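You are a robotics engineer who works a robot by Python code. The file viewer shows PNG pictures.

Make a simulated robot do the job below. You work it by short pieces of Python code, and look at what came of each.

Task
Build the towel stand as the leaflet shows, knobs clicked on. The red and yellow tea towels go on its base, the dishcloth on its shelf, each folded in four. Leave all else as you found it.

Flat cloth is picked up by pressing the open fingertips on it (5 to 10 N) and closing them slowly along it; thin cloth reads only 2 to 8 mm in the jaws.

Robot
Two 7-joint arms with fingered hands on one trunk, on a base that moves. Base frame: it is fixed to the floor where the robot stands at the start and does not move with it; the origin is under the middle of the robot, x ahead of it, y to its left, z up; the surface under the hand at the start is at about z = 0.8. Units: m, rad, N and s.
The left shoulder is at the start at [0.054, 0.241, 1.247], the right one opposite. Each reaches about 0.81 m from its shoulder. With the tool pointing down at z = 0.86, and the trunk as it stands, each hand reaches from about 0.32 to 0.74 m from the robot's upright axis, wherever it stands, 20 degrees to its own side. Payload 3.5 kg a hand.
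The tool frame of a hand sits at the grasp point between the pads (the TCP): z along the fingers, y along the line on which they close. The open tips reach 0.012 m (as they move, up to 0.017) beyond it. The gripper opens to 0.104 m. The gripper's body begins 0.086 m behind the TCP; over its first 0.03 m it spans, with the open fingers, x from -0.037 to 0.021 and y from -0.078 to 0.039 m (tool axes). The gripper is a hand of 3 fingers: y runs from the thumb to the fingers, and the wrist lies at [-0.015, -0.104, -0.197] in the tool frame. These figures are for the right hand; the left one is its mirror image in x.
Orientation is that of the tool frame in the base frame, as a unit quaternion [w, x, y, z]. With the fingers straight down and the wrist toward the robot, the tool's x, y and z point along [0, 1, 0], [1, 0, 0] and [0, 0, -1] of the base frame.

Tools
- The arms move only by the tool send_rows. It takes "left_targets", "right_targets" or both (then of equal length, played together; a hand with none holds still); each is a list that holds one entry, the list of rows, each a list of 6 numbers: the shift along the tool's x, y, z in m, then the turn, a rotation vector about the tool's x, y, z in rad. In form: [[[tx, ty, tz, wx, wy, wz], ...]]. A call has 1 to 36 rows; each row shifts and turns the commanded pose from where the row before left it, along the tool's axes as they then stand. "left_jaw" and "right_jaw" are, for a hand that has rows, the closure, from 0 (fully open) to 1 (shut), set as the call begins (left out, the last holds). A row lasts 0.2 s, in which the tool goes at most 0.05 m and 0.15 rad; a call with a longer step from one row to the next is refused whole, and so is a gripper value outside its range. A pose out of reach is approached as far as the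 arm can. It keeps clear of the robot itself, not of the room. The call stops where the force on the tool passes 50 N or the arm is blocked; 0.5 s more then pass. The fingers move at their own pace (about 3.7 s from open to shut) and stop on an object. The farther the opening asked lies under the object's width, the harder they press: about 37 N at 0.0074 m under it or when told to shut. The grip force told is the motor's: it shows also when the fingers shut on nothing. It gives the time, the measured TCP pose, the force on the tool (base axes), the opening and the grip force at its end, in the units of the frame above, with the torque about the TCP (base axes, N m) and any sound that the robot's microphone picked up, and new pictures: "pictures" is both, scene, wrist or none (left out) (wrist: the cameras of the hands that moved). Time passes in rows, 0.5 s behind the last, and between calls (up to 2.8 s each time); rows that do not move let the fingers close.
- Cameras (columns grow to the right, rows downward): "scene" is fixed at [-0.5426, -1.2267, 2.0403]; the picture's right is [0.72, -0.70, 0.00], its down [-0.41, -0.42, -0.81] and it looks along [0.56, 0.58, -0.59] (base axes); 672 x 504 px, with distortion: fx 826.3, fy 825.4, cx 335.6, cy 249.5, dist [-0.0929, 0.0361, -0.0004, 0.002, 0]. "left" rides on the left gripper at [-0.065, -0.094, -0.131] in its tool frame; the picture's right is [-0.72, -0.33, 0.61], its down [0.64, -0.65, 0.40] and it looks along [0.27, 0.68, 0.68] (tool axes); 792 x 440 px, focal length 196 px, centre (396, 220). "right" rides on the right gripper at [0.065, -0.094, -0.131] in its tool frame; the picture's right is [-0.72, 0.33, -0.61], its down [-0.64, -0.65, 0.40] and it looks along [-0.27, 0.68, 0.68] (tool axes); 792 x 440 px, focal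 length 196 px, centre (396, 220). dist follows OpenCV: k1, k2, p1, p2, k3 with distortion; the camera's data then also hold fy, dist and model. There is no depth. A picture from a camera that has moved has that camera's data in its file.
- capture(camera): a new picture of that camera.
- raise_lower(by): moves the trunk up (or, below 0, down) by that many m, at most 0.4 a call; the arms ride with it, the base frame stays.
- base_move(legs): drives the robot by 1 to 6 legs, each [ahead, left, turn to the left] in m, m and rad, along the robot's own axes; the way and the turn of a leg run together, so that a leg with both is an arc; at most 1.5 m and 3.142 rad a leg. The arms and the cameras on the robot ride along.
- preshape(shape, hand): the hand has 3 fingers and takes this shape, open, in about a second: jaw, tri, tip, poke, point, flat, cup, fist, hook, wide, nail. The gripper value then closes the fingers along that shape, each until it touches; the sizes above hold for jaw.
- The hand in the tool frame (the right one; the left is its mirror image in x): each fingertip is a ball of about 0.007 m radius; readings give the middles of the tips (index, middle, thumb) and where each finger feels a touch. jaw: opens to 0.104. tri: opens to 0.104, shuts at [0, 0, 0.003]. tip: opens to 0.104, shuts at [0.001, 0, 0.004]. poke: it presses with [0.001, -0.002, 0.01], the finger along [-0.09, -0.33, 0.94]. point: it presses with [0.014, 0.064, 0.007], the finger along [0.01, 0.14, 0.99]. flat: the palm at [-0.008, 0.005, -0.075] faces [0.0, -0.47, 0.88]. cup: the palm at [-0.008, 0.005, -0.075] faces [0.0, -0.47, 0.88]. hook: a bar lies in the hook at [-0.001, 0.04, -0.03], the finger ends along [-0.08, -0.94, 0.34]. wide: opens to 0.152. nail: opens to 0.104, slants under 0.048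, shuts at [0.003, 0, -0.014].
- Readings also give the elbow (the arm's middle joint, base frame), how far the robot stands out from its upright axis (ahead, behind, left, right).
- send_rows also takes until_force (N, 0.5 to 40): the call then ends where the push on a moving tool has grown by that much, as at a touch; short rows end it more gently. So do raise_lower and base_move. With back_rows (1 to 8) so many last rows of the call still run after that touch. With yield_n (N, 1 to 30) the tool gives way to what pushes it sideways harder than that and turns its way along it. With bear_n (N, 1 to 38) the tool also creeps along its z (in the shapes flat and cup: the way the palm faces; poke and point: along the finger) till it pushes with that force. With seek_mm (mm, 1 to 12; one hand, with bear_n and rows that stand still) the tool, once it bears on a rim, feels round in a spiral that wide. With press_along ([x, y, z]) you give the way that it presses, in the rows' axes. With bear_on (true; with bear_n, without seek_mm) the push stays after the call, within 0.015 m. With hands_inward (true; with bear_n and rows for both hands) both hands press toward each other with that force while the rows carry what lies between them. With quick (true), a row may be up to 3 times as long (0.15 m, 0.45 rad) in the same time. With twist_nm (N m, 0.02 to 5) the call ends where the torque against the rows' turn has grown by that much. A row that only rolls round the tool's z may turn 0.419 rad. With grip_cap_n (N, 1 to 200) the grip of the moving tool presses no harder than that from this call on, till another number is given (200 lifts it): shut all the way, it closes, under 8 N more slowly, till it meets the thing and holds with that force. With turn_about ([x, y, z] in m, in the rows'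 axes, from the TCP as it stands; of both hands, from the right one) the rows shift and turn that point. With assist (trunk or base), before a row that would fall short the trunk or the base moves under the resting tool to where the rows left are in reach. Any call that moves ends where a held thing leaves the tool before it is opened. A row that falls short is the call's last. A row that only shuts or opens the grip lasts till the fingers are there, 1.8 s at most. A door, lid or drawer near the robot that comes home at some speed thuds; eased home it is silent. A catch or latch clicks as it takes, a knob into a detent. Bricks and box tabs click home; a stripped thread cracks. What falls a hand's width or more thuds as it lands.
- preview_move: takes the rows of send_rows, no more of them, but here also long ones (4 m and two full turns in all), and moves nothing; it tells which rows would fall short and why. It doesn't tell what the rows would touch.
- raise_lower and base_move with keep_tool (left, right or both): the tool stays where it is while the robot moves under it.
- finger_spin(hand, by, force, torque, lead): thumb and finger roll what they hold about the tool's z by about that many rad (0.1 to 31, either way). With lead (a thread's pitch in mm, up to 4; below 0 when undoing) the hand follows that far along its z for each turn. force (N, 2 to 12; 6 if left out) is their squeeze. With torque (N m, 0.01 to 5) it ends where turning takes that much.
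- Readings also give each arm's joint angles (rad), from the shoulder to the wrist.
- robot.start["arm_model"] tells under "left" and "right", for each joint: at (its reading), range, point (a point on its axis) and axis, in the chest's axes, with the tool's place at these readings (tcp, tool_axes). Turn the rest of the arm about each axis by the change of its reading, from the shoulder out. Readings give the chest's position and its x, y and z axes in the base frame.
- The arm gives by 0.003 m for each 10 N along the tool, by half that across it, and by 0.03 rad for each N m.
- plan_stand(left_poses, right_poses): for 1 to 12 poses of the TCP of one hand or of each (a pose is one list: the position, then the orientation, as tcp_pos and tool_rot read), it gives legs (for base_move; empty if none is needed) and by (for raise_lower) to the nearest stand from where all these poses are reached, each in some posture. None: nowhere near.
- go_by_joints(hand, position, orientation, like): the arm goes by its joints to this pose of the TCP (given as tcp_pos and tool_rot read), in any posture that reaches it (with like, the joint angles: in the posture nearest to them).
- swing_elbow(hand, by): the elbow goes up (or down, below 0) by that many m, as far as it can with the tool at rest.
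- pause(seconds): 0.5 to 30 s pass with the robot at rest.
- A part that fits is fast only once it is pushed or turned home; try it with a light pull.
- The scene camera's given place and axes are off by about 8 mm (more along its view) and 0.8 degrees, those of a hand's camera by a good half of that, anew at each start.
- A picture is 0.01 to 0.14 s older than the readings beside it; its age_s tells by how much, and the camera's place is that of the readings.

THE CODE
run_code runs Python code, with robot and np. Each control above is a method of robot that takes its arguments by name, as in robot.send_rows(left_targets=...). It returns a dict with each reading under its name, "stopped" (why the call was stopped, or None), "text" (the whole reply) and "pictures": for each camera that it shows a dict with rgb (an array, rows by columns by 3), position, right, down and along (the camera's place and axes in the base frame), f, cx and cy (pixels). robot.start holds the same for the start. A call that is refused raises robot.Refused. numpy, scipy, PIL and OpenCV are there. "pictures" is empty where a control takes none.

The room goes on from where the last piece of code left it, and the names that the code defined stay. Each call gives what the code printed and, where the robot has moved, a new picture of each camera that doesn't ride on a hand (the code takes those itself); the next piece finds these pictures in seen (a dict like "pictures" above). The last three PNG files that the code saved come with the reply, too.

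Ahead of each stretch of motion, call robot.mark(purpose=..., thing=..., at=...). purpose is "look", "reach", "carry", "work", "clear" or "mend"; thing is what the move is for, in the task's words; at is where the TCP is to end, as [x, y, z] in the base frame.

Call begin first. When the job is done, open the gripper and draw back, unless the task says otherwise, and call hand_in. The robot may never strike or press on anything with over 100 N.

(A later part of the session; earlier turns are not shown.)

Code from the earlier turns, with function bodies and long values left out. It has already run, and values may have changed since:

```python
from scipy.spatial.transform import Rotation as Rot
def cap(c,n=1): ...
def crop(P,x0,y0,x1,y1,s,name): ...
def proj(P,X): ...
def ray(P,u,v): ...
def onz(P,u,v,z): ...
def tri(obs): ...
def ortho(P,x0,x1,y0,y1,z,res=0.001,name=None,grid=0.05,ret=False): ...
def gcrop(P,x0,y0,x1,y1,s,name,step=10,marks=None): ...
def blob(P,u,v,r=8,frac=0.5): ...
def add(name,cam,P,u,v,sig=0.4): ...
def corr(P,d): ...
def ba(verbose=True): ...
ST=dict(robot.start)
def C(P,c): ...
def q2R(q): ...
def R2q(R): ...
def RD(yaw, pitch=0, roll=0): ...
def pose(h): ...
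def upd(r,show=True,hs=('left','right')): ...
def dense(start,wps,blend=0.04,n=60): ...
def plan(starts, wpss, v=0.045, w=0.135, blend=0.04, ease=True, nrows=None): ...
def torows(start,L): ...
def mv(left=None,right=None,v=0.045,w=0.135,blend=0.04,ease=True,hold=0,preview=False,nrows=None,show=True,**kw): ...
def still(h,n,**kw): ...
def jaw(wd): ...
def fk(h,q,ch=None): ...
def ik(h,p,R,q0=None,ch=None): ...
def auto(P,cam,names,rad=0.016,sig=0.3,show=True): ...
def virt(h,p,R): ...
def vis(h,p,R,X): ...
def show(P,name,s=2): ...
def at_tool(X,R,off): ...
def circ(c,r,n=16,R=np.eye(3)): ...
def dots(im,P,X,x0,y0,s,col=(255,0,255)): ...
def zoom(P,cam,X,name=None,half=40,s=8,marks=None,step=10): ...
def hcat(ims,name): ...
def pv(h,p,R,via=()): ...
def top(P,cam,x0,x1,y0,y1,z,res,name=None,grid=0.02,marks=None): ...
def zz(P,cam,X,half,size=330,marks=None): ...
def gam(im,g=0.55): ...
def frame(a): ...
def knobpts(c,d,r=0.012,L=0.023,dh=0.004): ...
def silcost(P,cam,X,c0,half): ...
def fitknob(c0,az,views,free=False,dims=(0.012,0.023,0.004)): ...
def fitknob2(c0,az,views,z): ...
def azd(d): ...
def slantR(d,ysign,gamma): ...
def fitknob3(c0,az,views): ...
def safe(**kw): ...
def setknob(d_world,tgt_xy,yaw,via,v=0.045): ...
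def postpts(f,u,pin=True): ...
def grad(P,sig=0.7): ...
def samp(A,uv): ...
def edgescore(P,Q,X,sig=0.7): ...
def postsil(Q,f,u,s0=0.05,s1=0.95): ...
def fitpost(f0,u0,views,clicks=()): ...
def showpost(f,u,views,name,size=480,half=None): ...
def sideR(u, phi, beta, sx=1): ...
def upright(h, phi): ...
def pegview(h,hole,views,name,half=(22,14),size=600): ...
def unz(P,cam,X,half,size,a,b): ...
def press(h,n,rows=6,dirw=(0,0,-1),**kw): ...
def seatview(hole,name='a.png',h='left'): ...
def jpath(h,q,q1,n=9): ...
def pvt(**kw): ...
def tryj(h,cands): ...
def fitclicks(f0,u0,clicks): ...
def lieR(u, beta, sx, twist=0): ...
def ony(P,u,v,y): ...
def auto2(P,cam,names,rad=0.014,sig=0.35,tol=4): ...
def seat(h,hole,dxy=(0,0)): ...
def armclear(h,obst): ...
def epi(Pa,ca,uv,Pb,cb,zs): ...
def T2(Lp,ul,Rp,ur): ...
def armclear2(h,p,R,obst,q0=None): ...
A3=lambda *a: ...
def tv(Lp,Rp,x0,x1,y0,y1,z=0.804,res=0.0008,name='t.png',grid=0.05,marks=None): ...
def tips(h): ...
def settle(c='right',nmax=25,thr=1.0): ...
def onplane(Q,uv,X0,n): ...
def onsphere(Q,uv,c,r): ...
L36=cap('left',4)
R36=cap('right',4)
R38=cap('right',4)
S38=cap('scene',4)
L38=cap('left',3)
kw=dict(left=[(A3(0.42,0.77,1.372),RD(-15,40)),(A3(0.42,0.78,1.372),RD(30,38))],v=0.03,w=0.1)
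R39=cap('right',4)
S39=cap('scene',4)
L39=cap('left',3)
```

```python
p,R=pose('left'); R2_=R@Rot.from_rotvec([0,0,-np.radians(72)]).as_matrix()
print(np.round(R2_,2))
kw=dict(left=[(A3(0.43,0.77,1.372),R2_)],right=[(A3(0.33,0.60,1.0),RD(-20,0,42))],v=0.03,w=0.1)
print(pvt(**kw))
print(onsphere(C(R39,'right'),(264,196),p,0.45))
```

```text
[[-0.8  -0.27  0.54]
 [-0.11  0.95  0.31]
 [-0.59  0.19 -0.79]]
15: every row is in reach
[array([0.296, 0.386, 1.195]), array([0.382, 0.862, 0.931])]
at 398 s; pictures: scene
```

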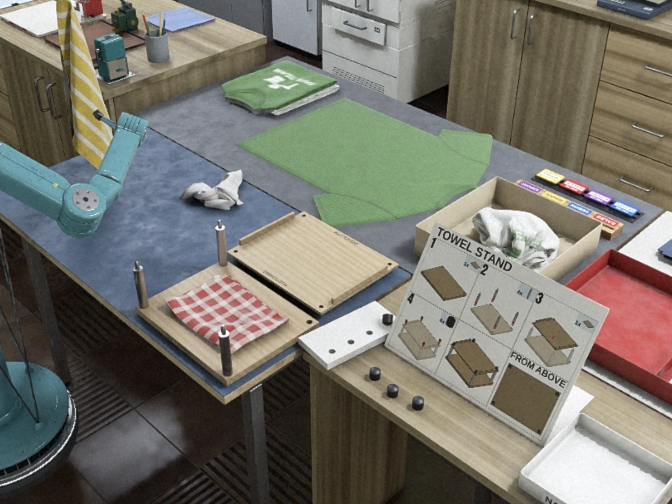

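```python
robot.mark(purpose="reach",thing="yellow tea towel",at=[0.30,0.62,1.0])
kw=dict(left=[(A3(0.43,0.77,1.372),R2_)],right=[(A3(0.30,0.62,1.0),RD(-20,0,42))],v=0.03,w=0.1)
r=safe(**kw)
settle('right')
R40=cap('right',4); S40=cap('scene',4); L40=cap('left',3); show(R40,'r.png',1.6); show(L40,'l.png',1.6); gcrop(S40,0,0,240,260,4,'s.png',20)
print(ST['left_fingertips'],ST['left_joint angles'],ST['right_joint angles'])
```

```text
t 401.0 stopped: None
  left [0.4298 0.7693 1.3722] yaw 105.7 z [ 0.53  0.31 -0.79] F [0.2, -0.2, 0.0] w 0.0037 g 24.8
  right [0.3001 0.6209 1.0003] yaw -20.2 z [ 0.24  0.63 -0.74] F [0.8, 1.3, 1.0] w 0.0411 g 0.0
  | left joints allow a turn about the tool's z of: [4.189, 0.0] | right joints allow a turn about the tool's z of: [0.524, -6.109]
settled after 6 t None 0
[[-0.0068, 0.0088, 0.0044], [0.0098, 0.0027, 0.0016], [-0.0009, -0.004, 0.0007]] [2.59, -0.332, -2.346, 0.819, 1.883, -2.019, 2.522] [0.421, 0.548, -0.808, 2.506, 0.08, -1.492, 1.684]
at 403 s; pictures: scene, r.png, l.png, s.png
```

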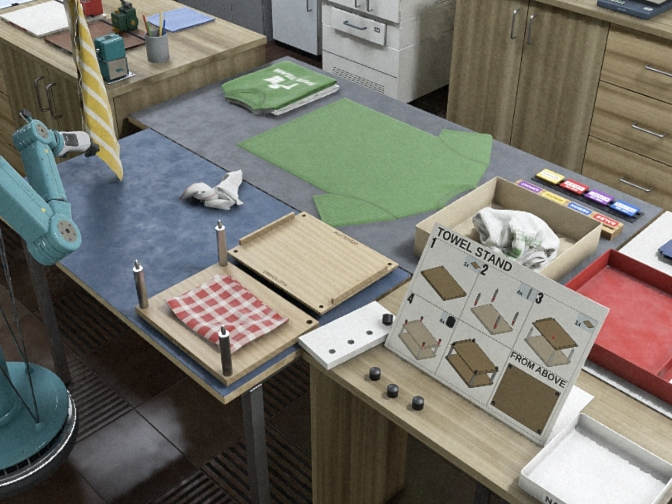

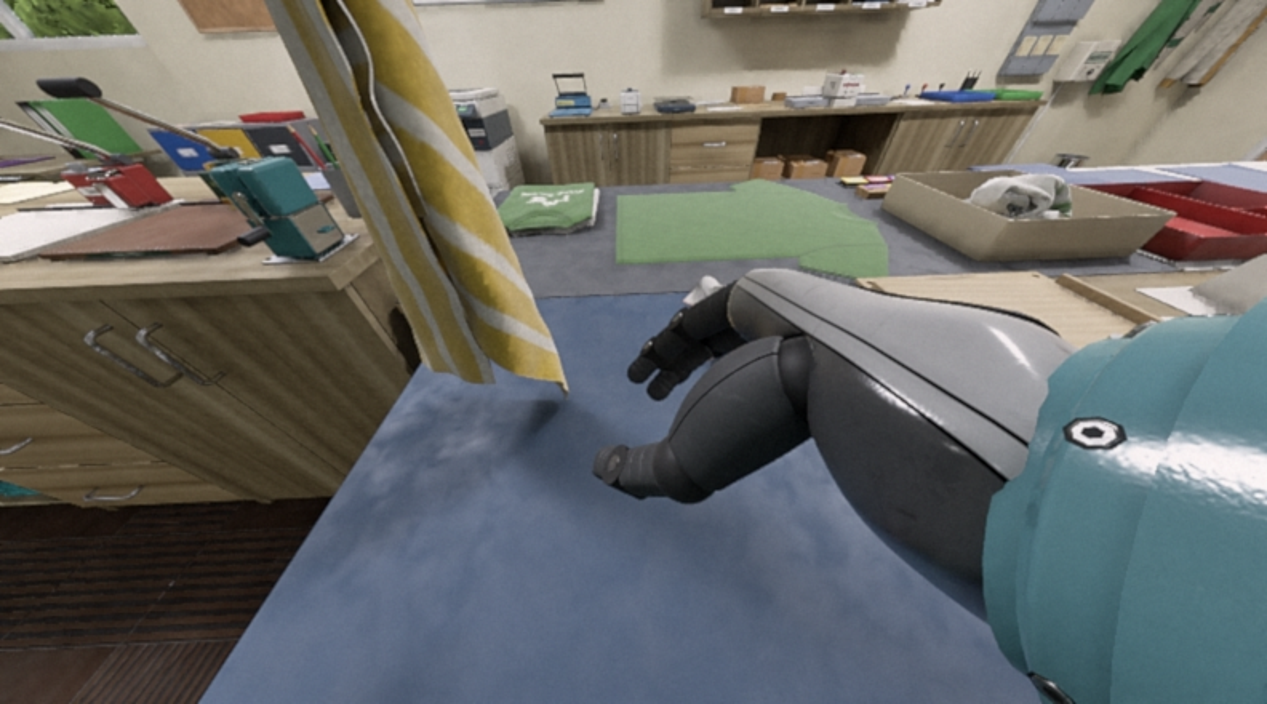

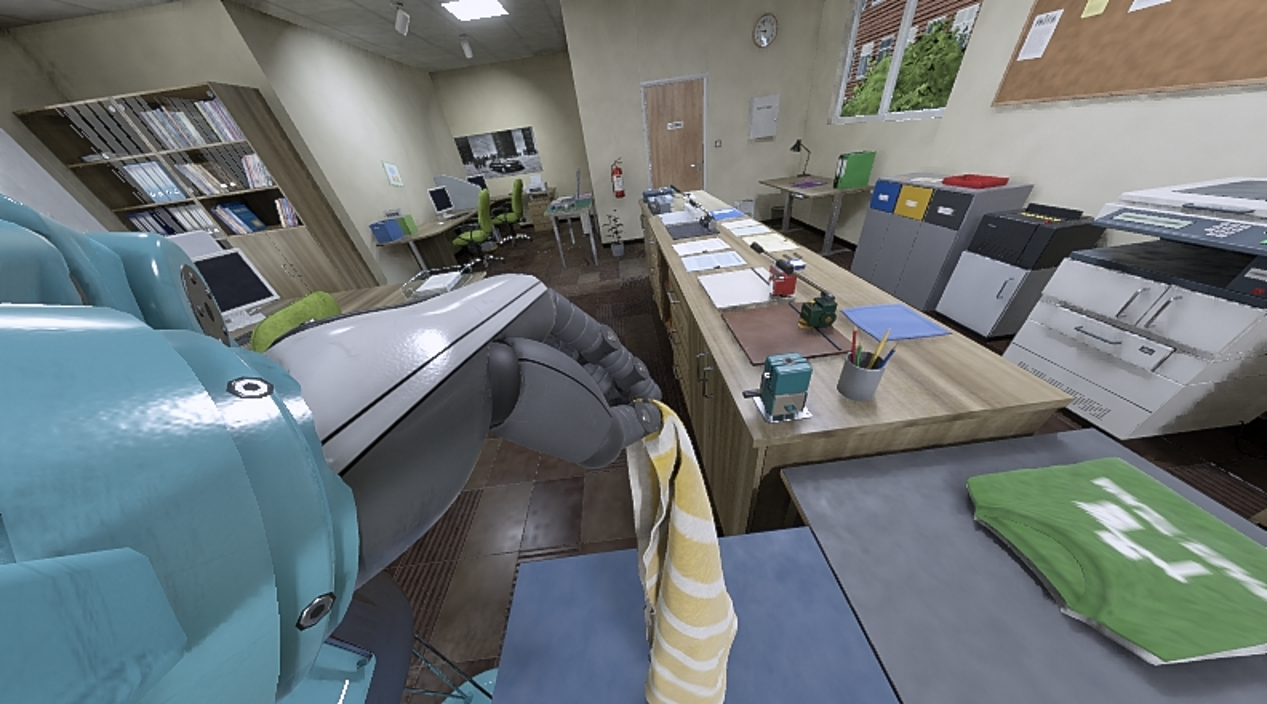

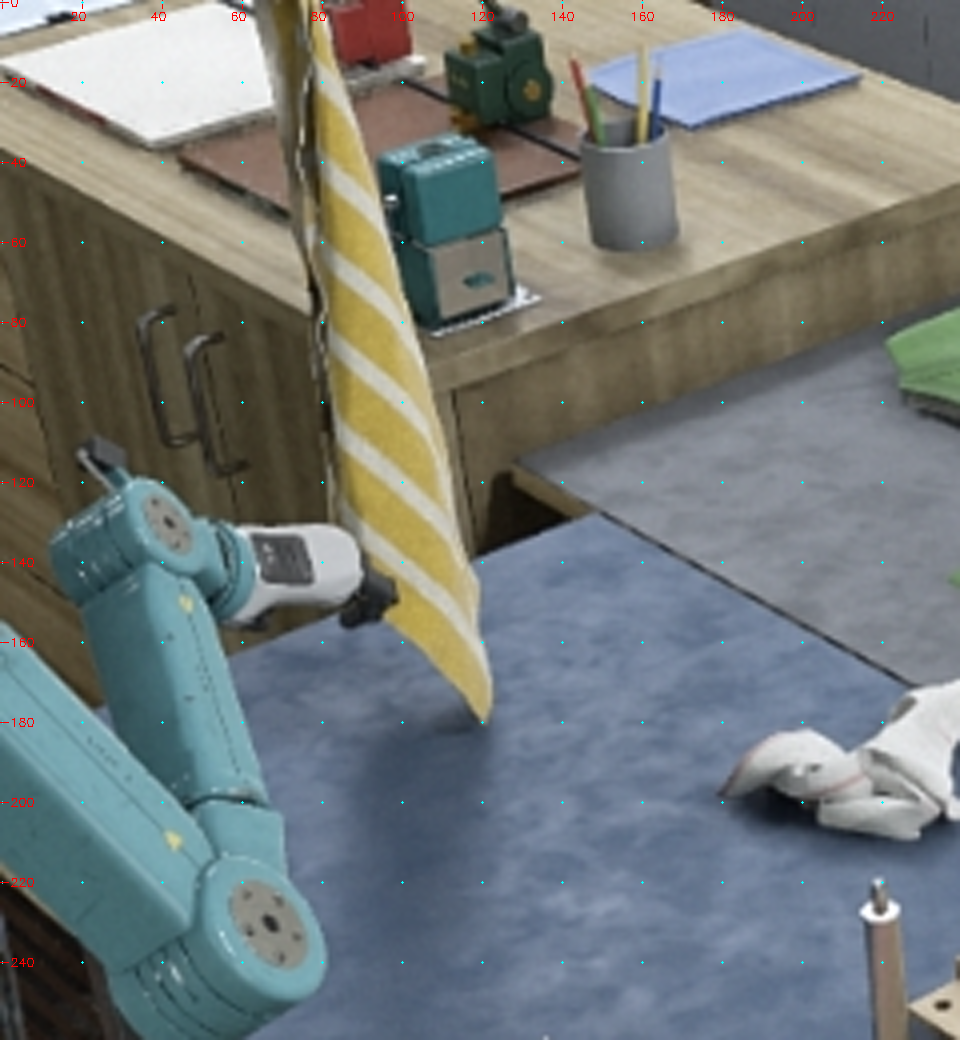

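```python
R40=cap('right',10); S40=cap('scene',10); L40=cap('left',10)
gcrop(R40,220,100,380,260,6,'r.png',10); gcrop(L40,370,290,470,440,7,'l.png',10); gcrop(S40,60,70,130,190,9,'s.png',10)
print(epi(R40,'right',(308.5,239),L40,'left',[0.90,0.91,0.92,0.93,0.94,0.95]))
print(epi(R40,'right',(308.5,239),S40,'scene',[0.90,0.91,0.92,0.93,0.94,0.95]))
p=pose('left')[0]
for rr in (0.44,0.45,0.46): print(onsphere(C(R40,'right'),(308.5,239),p,rr)[1])
```

```text
[(0.9, [0.416, 0.765], [416.4, 409.6]), (0.91, [0.407, 0.758], [412.3, 412.7]), (0.92, [0.398, 0.752], [408.0, 415.9]), (0.93, [0.388, 0.746], [403.5, 419.3]), (0.94, [0.379, 0.74], [398.7, 422.9]), (0.95, [0.37, 0.733], [393.7, 426.7])]
[(0.9, [0.416, 0.765], [91.0, 152.2]), (0.91, [0.407, 0.758], [88.7, 151.0]), (0.92, [0.398, 0.752], [86.5, 149.7]), (0.93, [0.388, 0.746], [84.2, 148.4]), (0.94, [0.379, 0.74], [81.9, 147.1]), (0.95, [0.37, 0.733], [79.6, 145.8])]
[0.383 0.743 0.935]
[0.394 0.75  0.924]
[0.404 0.756 0.913]
at 403 s; pictures: r.png, l.png, s.png
```

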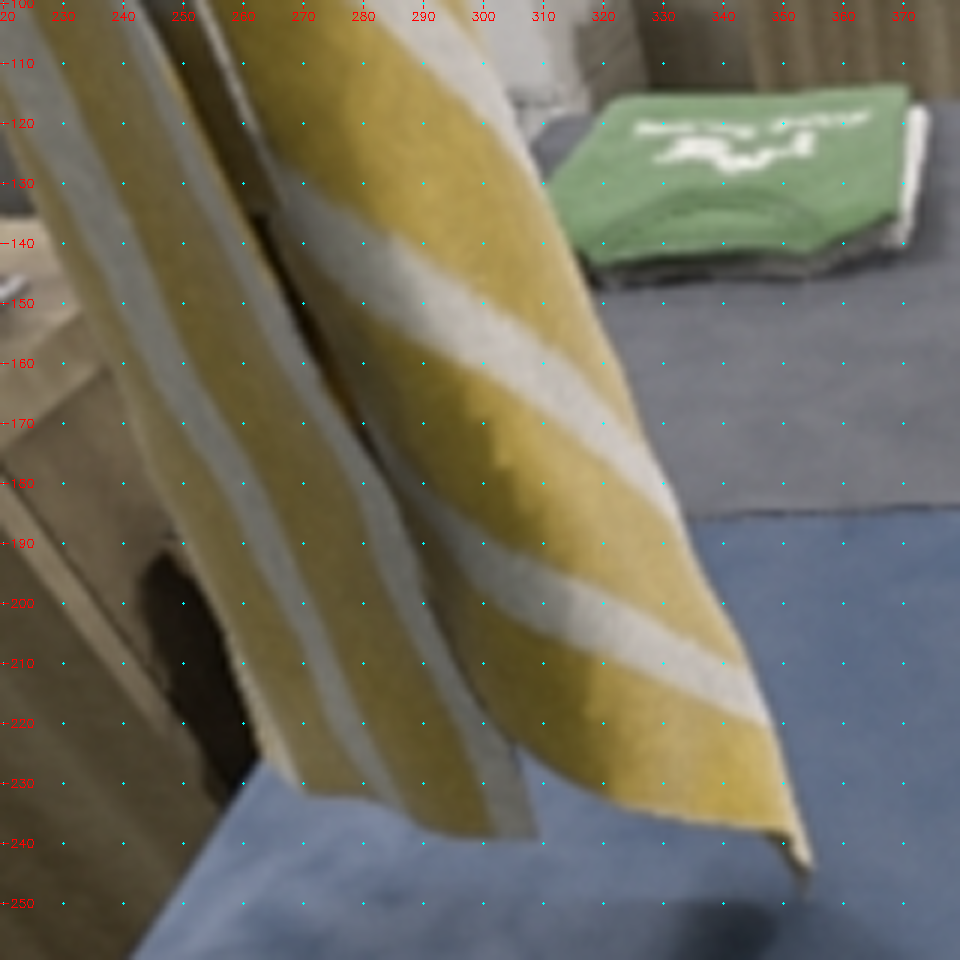

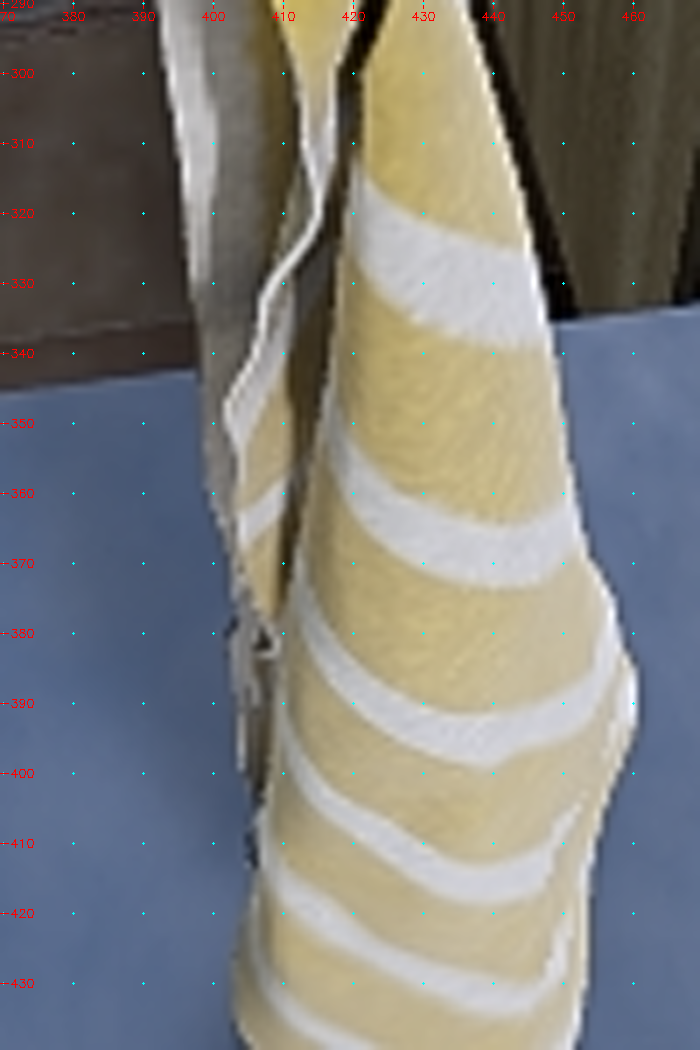

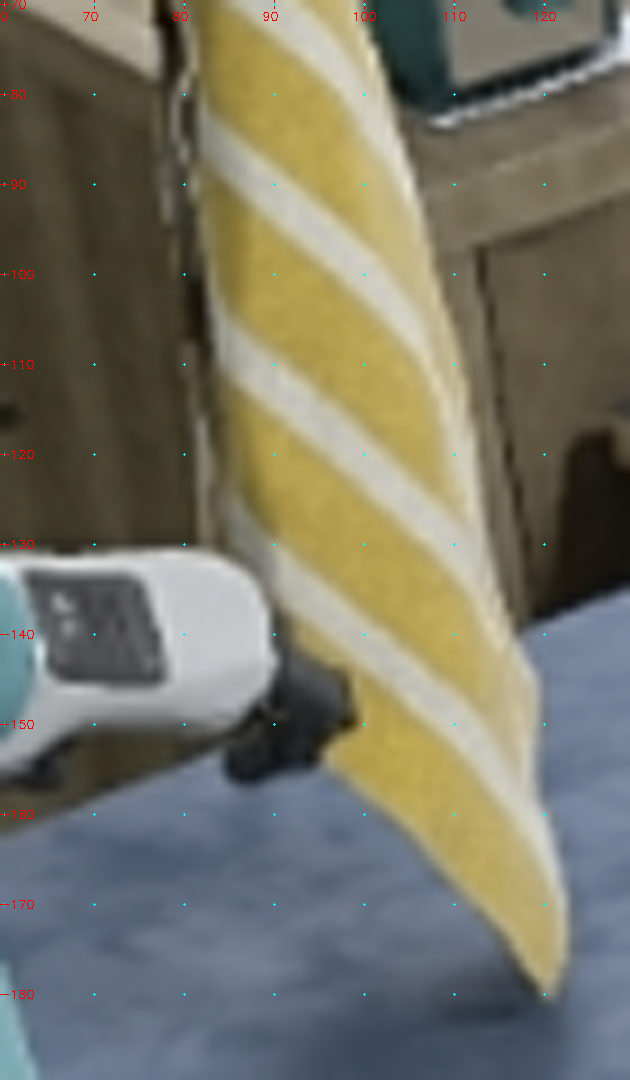

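```python
for uv in [(300,217),(306,224),(314,230),(322,234),(335,237),(350,239),(354,246)]:
    print(uv,[(e[0],e[1],e[2]) for e in epi(R40,'right',uv,S40,'scene',[0.82,0.86,0.88,0.90,0.92,0.94])])
for uv,rr in [((289,237),0.455),((270,232),0.46),((294,200),0.41)]: print(onsphere(C(R40,'right'),uv,p,rr)[1])
```

```text
(300, 217) [(0.82, [0.563, 0.859], [121.0, 148.7]), (0.86, [0.517, 0.828], [111.6, 145.5]), (0.88, [0.494, 0.813], [106.7, 143.8]), (0.9, [0.471, 0.798], [101.7, 142.1]), (0.92, [0.448, 0.783], [96.5, 140.3]), (0.94, [0.425, 0.767], [91.2, 138.5])]
(306, 224) [(0.82, [0.537, 0.836], [117.8, 154.0]), (0.86, [0.495, 0.808], [108.7, 150.3]), (0.88, [0.473, 0.794], [103.9, 148.3]), (0.9, [0.452, 0.78], [99.0, 146.3]), (0.92, [0.431, 0.767], [94.0, 144.2]), (0.94, [0.409, 0.753], [88.8, 142.1])]
(314, 230) [(0.82, [0.516, 0.81], [116.4, 159.2]), (0.86, [0.476, 0.786], [107.2, 154.8]), (0.88, [0.456, 0.774], [102.5, 152.6]), (0.9, [0.436, 0.762], [97.7, 150.2]), (0.92, [0.416, 0.749], [92.7, 147.9]), (0.94, [0.396, 0.737], [87.6, 145.4])]
(322, 234) [(0.82, [0.503, 0.789], [116.4, 163.3]), (0.86, [0.465, 0.767], [107.2, 158.4]), (0.88, [0.445, 0.756], [102.4, 155.9]), (0.9, [0.426, 0.745], [97.6, 153.3]), (0.92, [0.407, 0.734], [92.6, 150.7]), (0.94, [0.388, 0.724], [87.5, 148.0])]
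(335, 237) [(0.82, [0.492, 0.757], [119.0, 168.1]), (0.86, [0.455, 0.739], [109.4, 162.7]), (0.88, [0.437, 0.731], [104.5, 159.9]), (0.9, [0.418, 0.722], [99.5, 157.1]), (0.92, [0.4, 0.713], [94.3, 154.1]), (0.94, [0.381, 0.704], [89.0, 151.2])]
(350, 239) [(0.82, [0.485, 0.723], [123.1, 173.1]), (0.86, [0.449, 0.71], [113.0, 167.1]), (0.88, [0.431, 0.703], [107.8, 164.0]), (0.9, [0.413, 0.696], [102.5, 160.8]), (0.92, [0.395, 0.69], [97.0, 157.6]), (0.94, [0.377, 0.683], [91.5, 154.3])]
(354, 246) [(0.82, [0.465, 0.711], [119.4, 176.9]), (0.86, [0.432, 0.699], [109.6, 170.4]), (0.88, [0.415, 0.693], [104.6, 167.1]), (0.9, [0.398, 0.688], [99.5, 163.7]), (0.92, [0.381, 0.682], [94.2, 160.3]), (0.94, [0.365, 0.676], [88.9, 156.7])]
[0.405 0.785 0.918]
[0.419 0.822 0.915]
[0.439 0.773 0.962]
at 403 s; pictures: none, as the robot has not moved
```

```python
RC=RD(-38,0,47); g=A3(0.402,0.768,0.936); d=A3(0.24,0.66,-0.707)
robot.mark(purpose="reach",thing="yellow tea towel",at=g.tolist())
kw=dict(right=[(g-0.055*d,RC)],v=0.03)
print(pvt(**kw))
r=safe(**kw,right_jaw=jaw(0.032),grip_cap_n=22)
R41=cap('right',6); gcrop(R41,270,150,470,330,5,'r.png',10,marks=proj(C(R41,'right'),[A3(0.398,0.752,0.92),g])[0])
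print(epi(R40,'right',(308.5,239),R41,'right',[0.90,0.91,0.92,0.93,0.94,0.95]),ST['right_joint angles'])
```

```text
7: every row is in reach
t 404.9 stopped: None
  right [0.3889 0.7315 0.9739] yaw -38.0 z [ 0.45  0.57 -0.69] F [1.4, 1.0, 0.7] w 0.0315 g 0.0
  | right joints allow a turn about the tool's z of: [0.524, -6.283]
[(0.9, [0.416, 0.765], [367.4, 287.9]), (0.91, [0.407, 0.758], [372.8, 288.3]), (0.92, [0.398, 0.752], [378.9, 288.8]), (0.93, [0.388, 0.746], [385.7, 289.4]), (0.94, [0.379, 0.74], [393.4, 290.1]), (0.95, [0.37, 0.733], [402.2, 290.8])] [0.546, 0.047, -0.981, 1.939, -0.368, -1.511, 1.908]
at 407 s; pictures: scene, r.png
```

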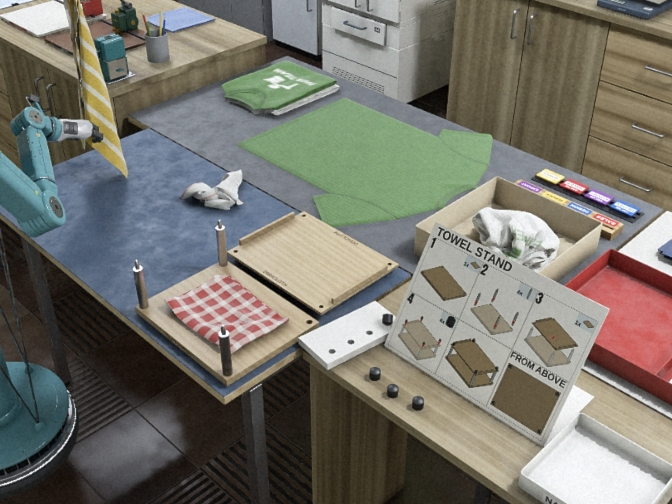

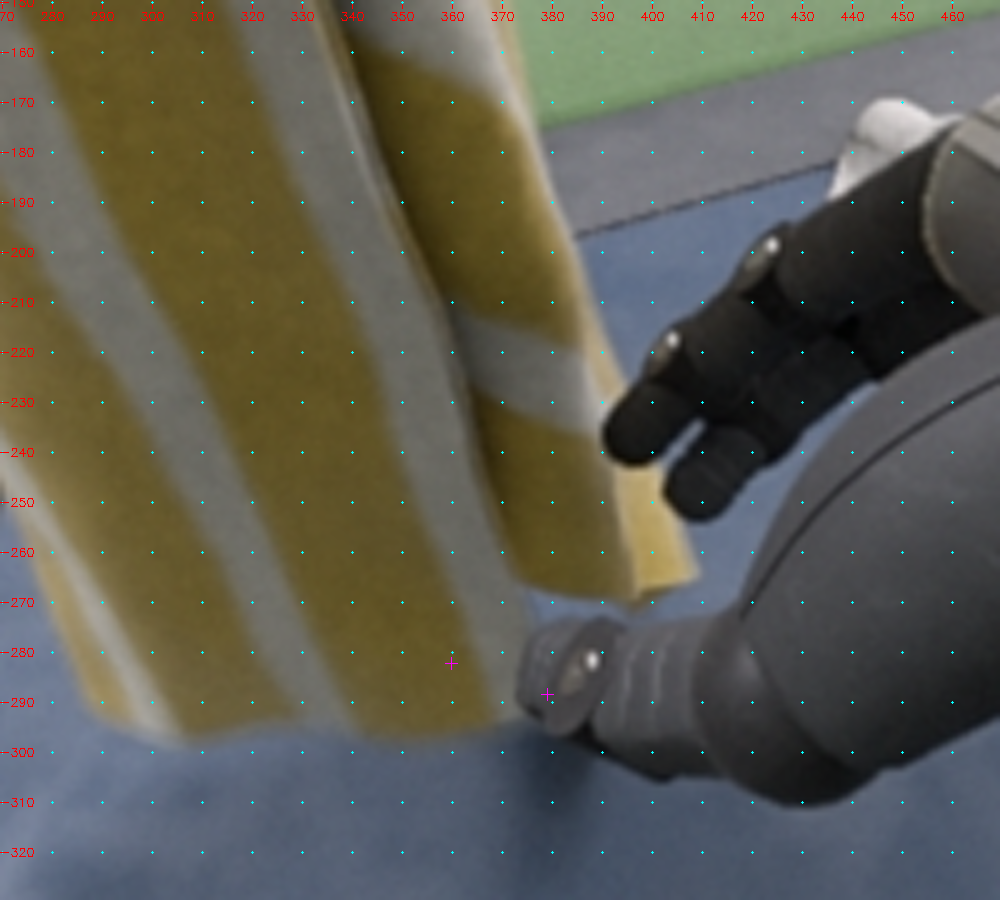

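```python
r=safe(right=[(g+A3(-0.002,0,-0.001),RC)],v=0.02)
R42=cap('right',2); gcrop(R42,270,150,470,330,4,'a.png',10)
r=still('right',1,right_jaw=1.0)
print(ST['right_fingertips'])
R42=cap('right',4); gcrop(R42,270,150,470,330,5,'r.png',10); L42=cap('left',4); gcrop(L42,350,290,470,440,6,'l.png',10)
```

```text
t 408.4 stopped: None
  right [0.3991 0.7679 0.9353] yaw -38.0 z [ 0.45  0.58 -0.68] F [0.9, 1.8, 1.6] w 0.0315 g 0.1
  | right joints allow a turn about the tool's z of: [0.349, -6.283]
t 411.3 stopped: None
  right [0.399  0.7679 0.9354] yaw -38.0 z [ 0.45  0.58 -0.68] F [0.8, 1.9, 1.5] w 0.0 g 21.8
  | left_mean force: [0.29, -0.16, 0.0] | right_mean force: [0.96, 1.85, 1.4] | right joints allow a turn about the tool's z of: [0.349, -6.283]
[[0.0065, 0.0047, 0.005], [-0.0121, -0.0023, 0.0031], [-0.001, -0.0064, 0.004]]
at 412 s; pictures: scene, a.png, r.png, l.png
```

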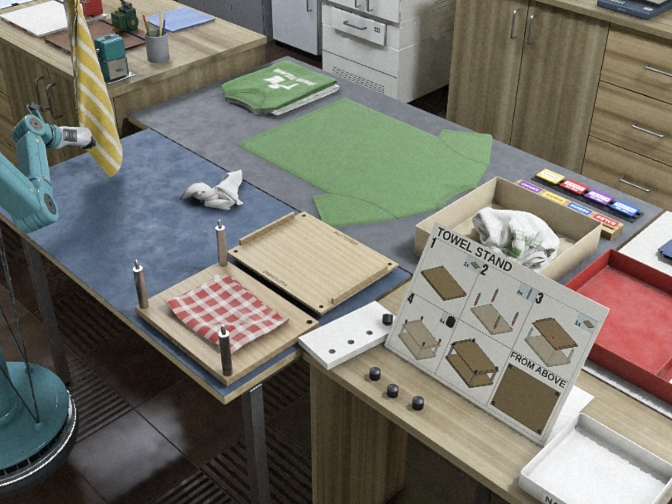

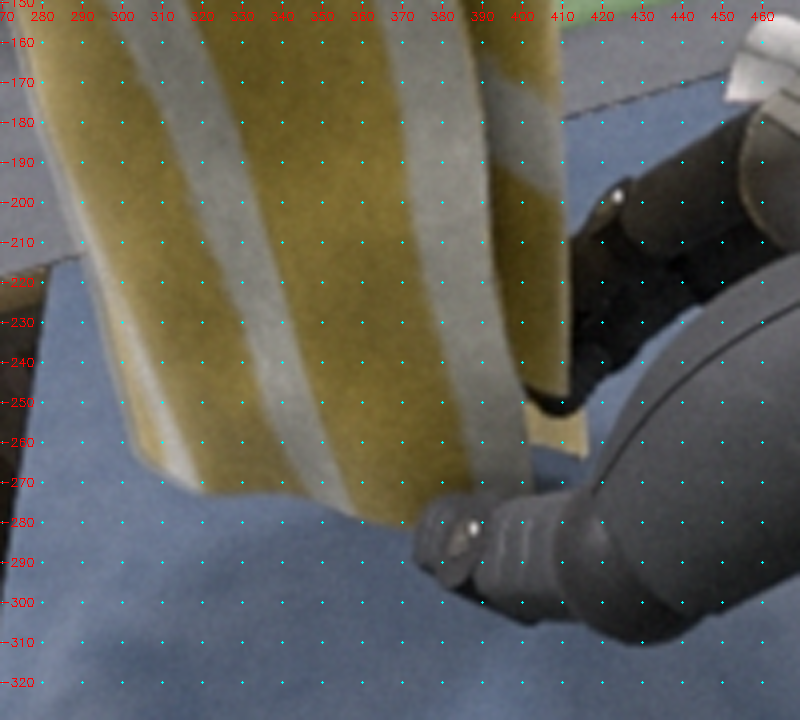

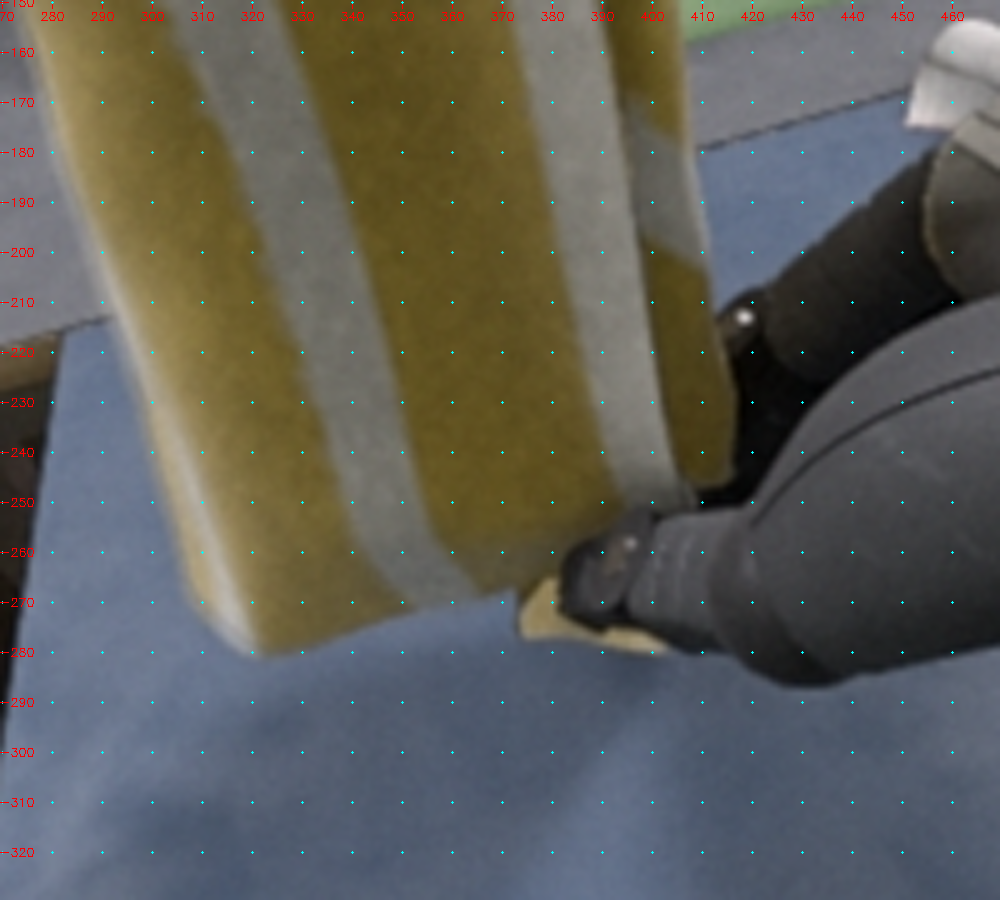

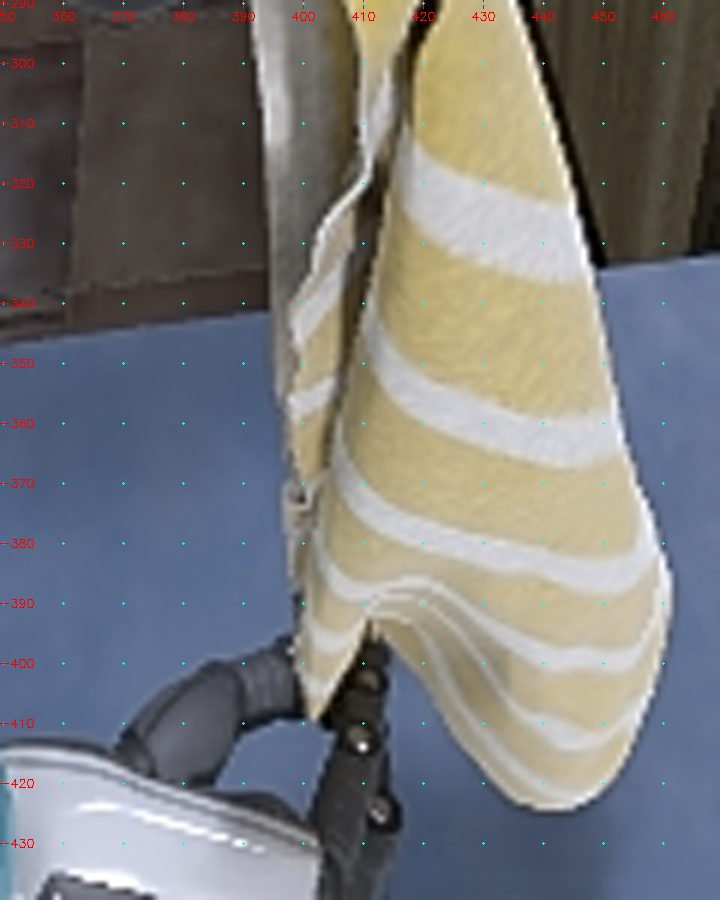

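```python
robot.mark(purpose="work",thing="yellow tea towel",at=[0.385,0.62,1.0])
kw=dict(left=[(A3(0.42,0.80,1.35),RD(30,38))],right=[(A3(0.385,0.62,1.0),RD(-15,5,32))],v=0.03)
print(pvt(**kw))
r=safe(**kw)
R43=cap('right',2); S43=cap('scene',2); show(R43,'r.png',1.6); gcrop(S43,0,0,240,260,4,'s.png',20)
print(ST['right_fingertips'],ST['left_joint angles'])
```

```text
11: every row is in reach
t 415.1 stopped: None
  left [0.4193 0.8008 1.3505] yaw 30.1 z [ 0.53  0.31 -0.79] F [1.2, 0.4, -0.1] w 0.004 g 24.7
  right [0.3862 0.62   1.0004] yaw -14.8 z [ 0.2   0.49 -0.85] F [-0.6, 1.2, 0.0] w 0.0 g 21.9
  | left joints allow a turn about the tool's z of: [3.142, -1.571] | right joints allow a turn about the tool's z of: [0.698, -1.222]
[[0.0073, 0.005, 0.0046], [-0.0086, -0.0001, 0.004], [0.0005, -0.007, 0.0032]] [2.656, 0.251, -1.979, 1.827, 1.23, -1.7, 1.854]
at 416 s; pictures: scene, r.png, s.png
```

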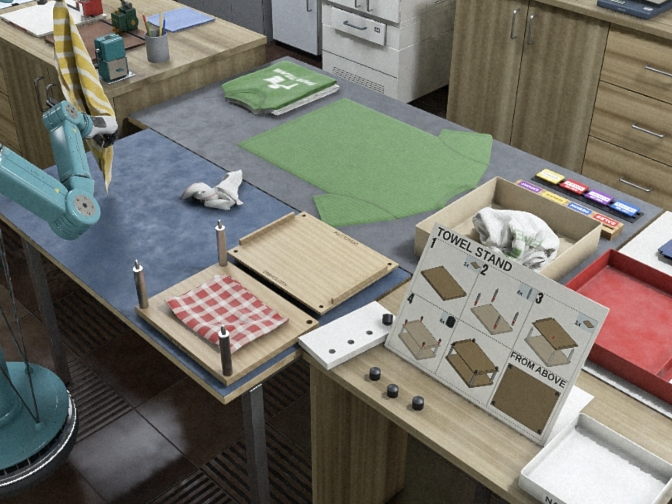

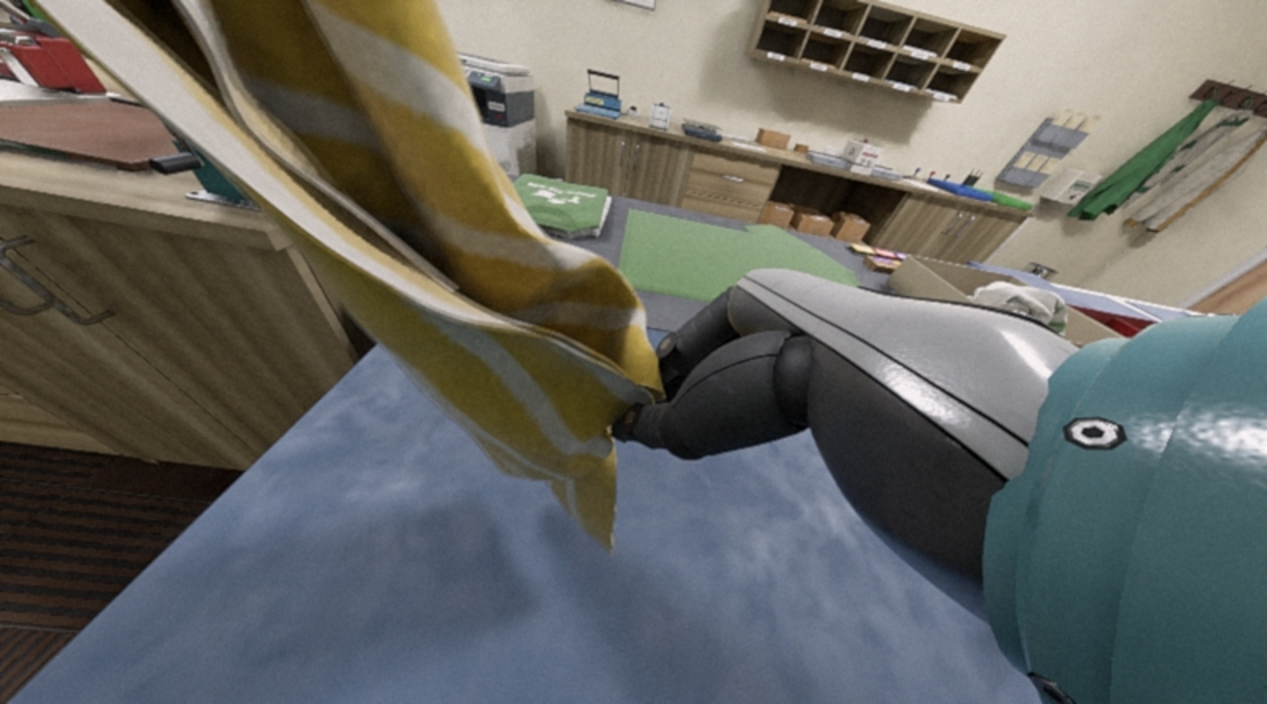

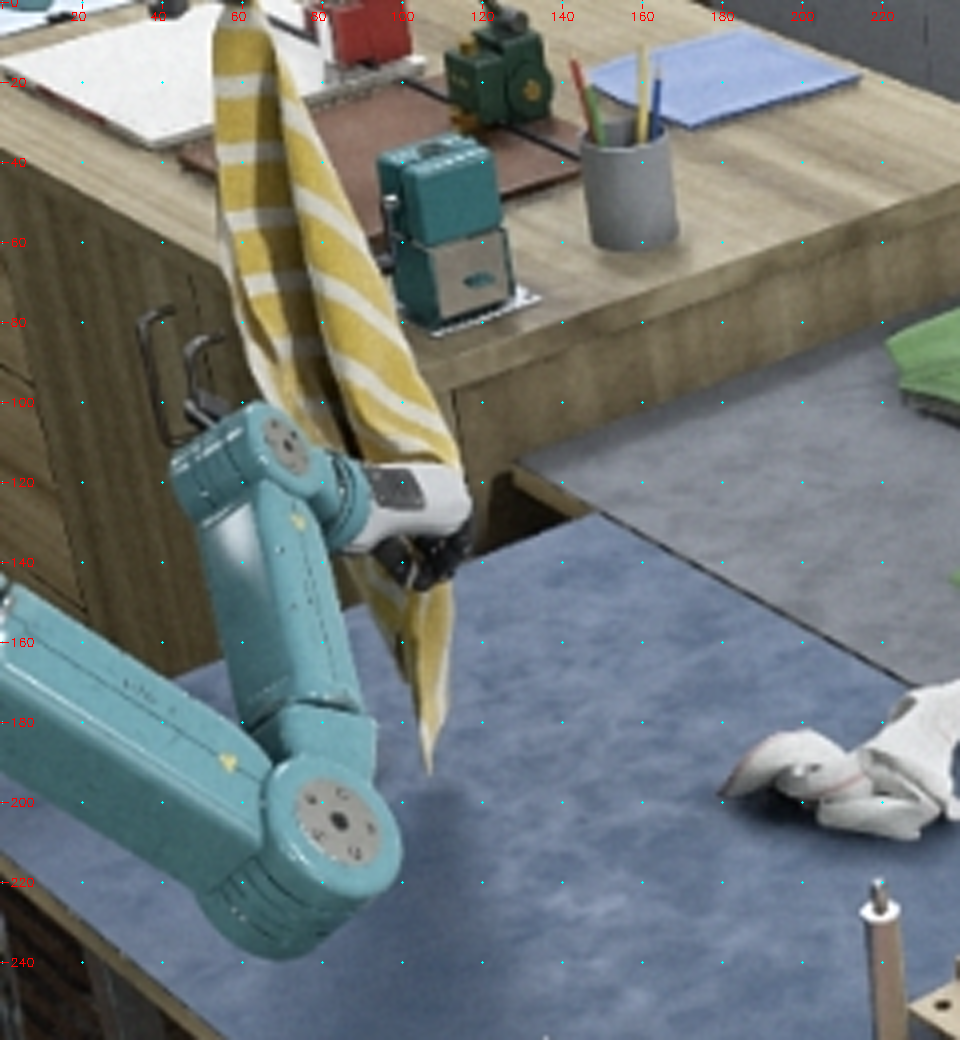

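```python
robot.mark(purpose="mend",thing="yellow tea towel",at=[0.31,0.77,1.305])
r=still('right',1,right_jaw=jaw(0.02))
kw=dict(left=[(A3(0.44,0.78,1.36),R2_),(A3(0.425,0.775,1.305),R2_)],right=[(A3(0.33,0.61,0.98),RD(-20,0,42)),(A3(0.33,0.63,0.95),RD(-25,0,44))],v=0.03)
print(pvt(**kw))
r=safe(**kw,right_jaw=jaw(0.032))
r=upd(robot.base_move(legs=[[-0.12,0.0,0.0]]))
settle('right')
R44=cap('right',6); S44=cap('scene',6); L44=cap('left',6); show(R44,'r.png',1.6); show(L44,'l.png',1.6); gcrop(S44,0,0,200,240,4,'s.png',20)
```

```text
t 417.4 stopped: None
  right [0.3862 0.6201 1.0001] yaw -14.8 z [ 0.2   0.49 -0.85] F [-0.5, 1.5, 0.3] w 0.0216 g 0.1
  | left_mean force: [1.15, 0.48, 0.01] | right_mean force: [-0.55, 1.28, 0.02] | right joints allow a turn about the tool's z of: [0.698, -1.222]
13: every row is in reach
t 421.8 stopped: None
  left [0.425  0.7753 1.305 ] yaw 105.4 z [ 0.54  0.31 -0.79] F [1.5, 0.0, 0.3] w 0.0037 g 25.0
  right [0.3313 0.6298 0.9497] yaw -24.9 z [ 0.3   0.63 -0.72] F [1.0, 1.5, 0.6] w 0.0321 g 0.0
  | left joints allow a turn about the tool's z of: [5.061, -0.349] | right joints allow a turn about the tool's z of: [0.873, -6.109]
t 423.6 stopped: None
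  left [0.304  0.7745 1.3056] yaw 105.8 z [ 0.54  0.31 -0.78] F [0.7, -0.1, -0.4] w 0.0037 g 25.1
  right [0.2104 0.629  0.9503] yaw -25.0 z [ 0.3   0.63 -0.72] F [0.5, 1.6, 0.8] w 0.0321 g 0.0
settled after 9 t None 0
at 427 s; pictures: scene, r.png, l.png, s.png
```

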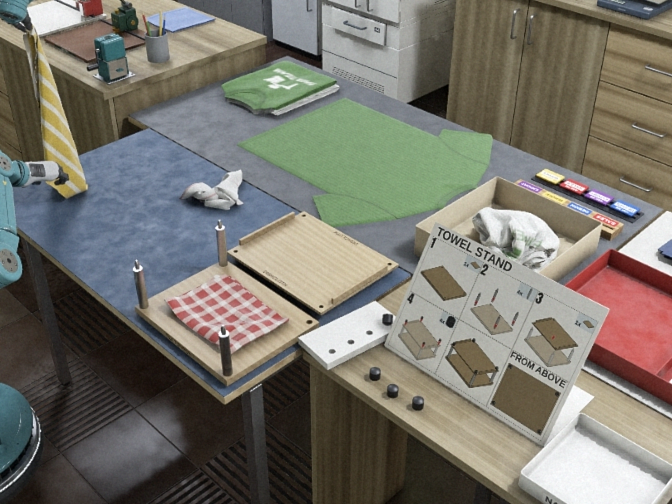

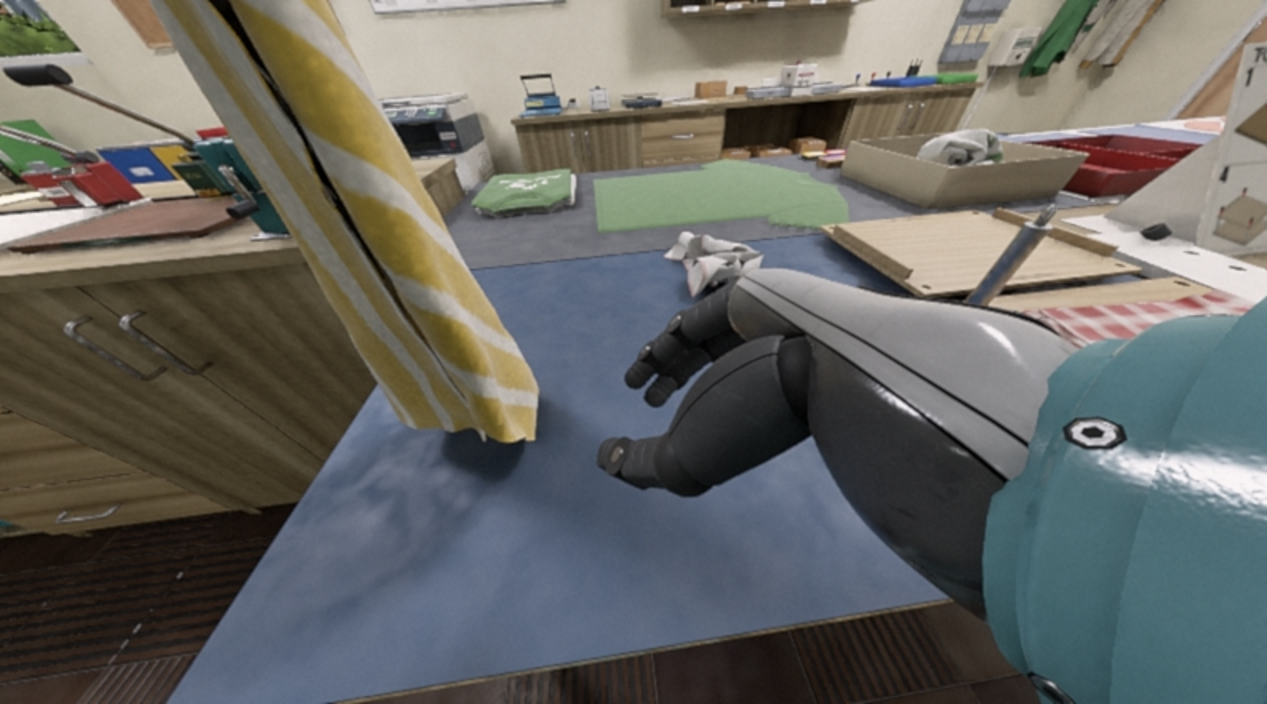

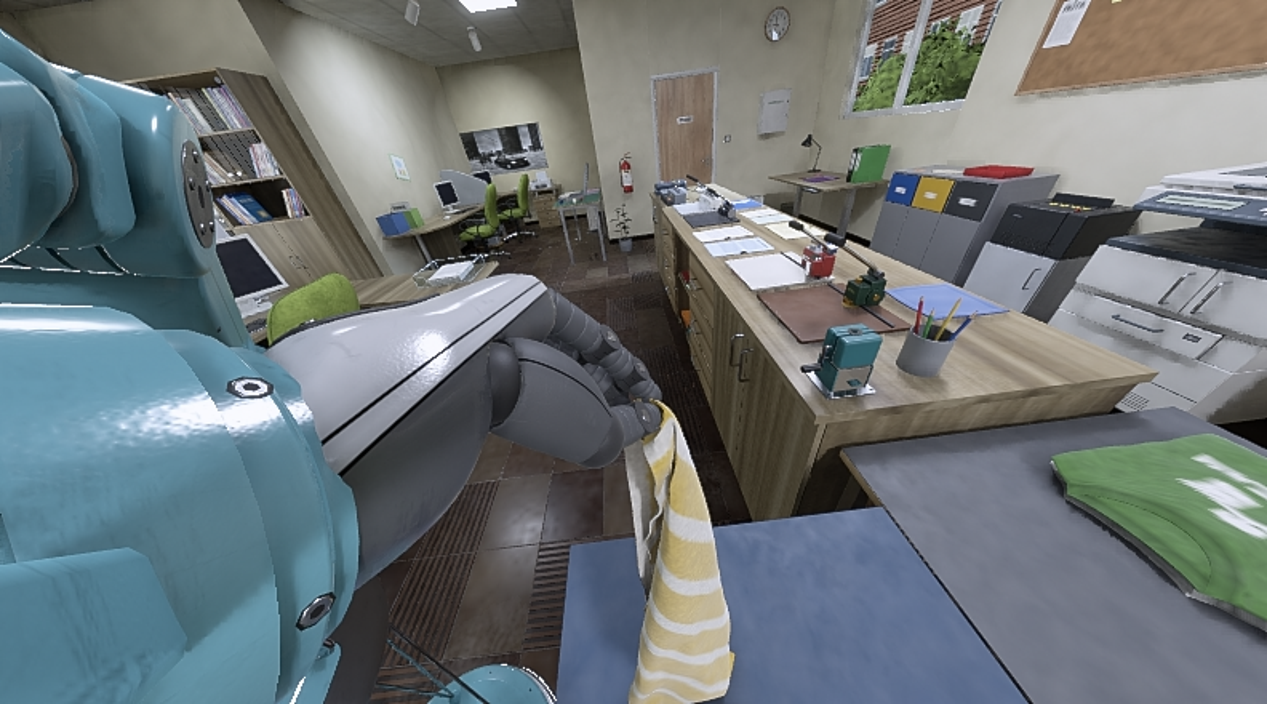

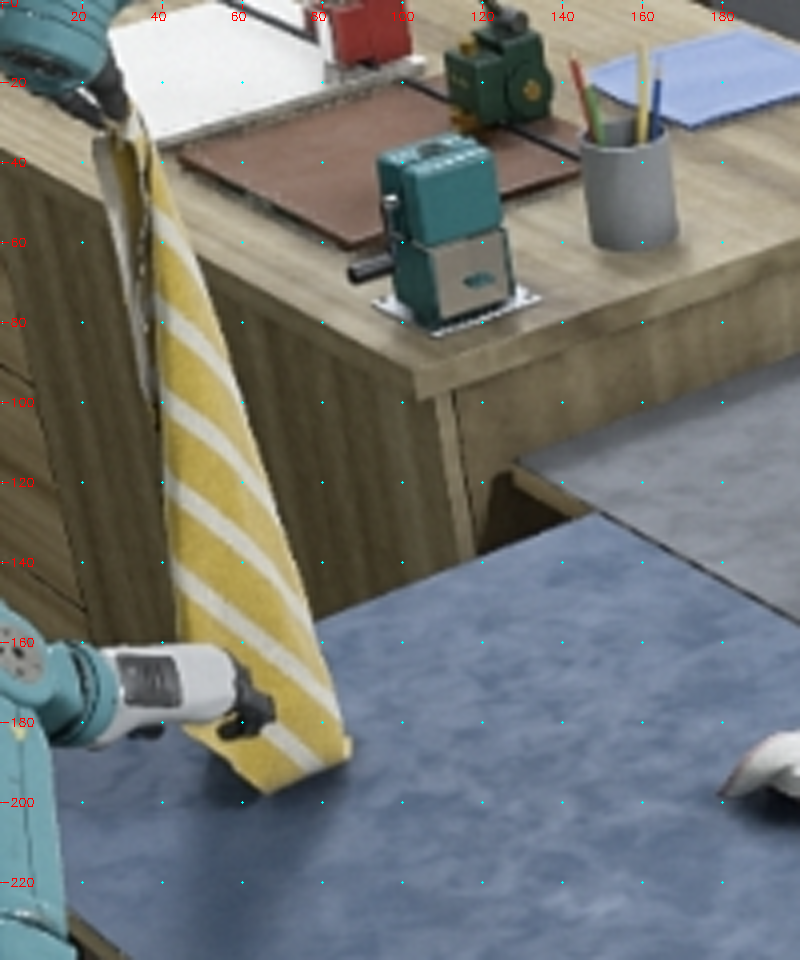

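```python
R44=cap('right',12); L44=cap('left',12)
gcrop(R44,170,100,360,290,6,'r.png',10); gcrop(L44,370,250,470,440,6,'l.png',10)
p=pose('left')[0]
for uv,rr in [((303,275),0.455),((282,268),0.455),((318,276),0.5)]: print(onsphere(C(R44,'right'),uv,p,rr)[1])
```

```text
[0.273 0.759 0.852]
[0.29  0.793 0.851]
[0.3   0.758 0.806]
at 427 s; pictures: r.png, l.png
```

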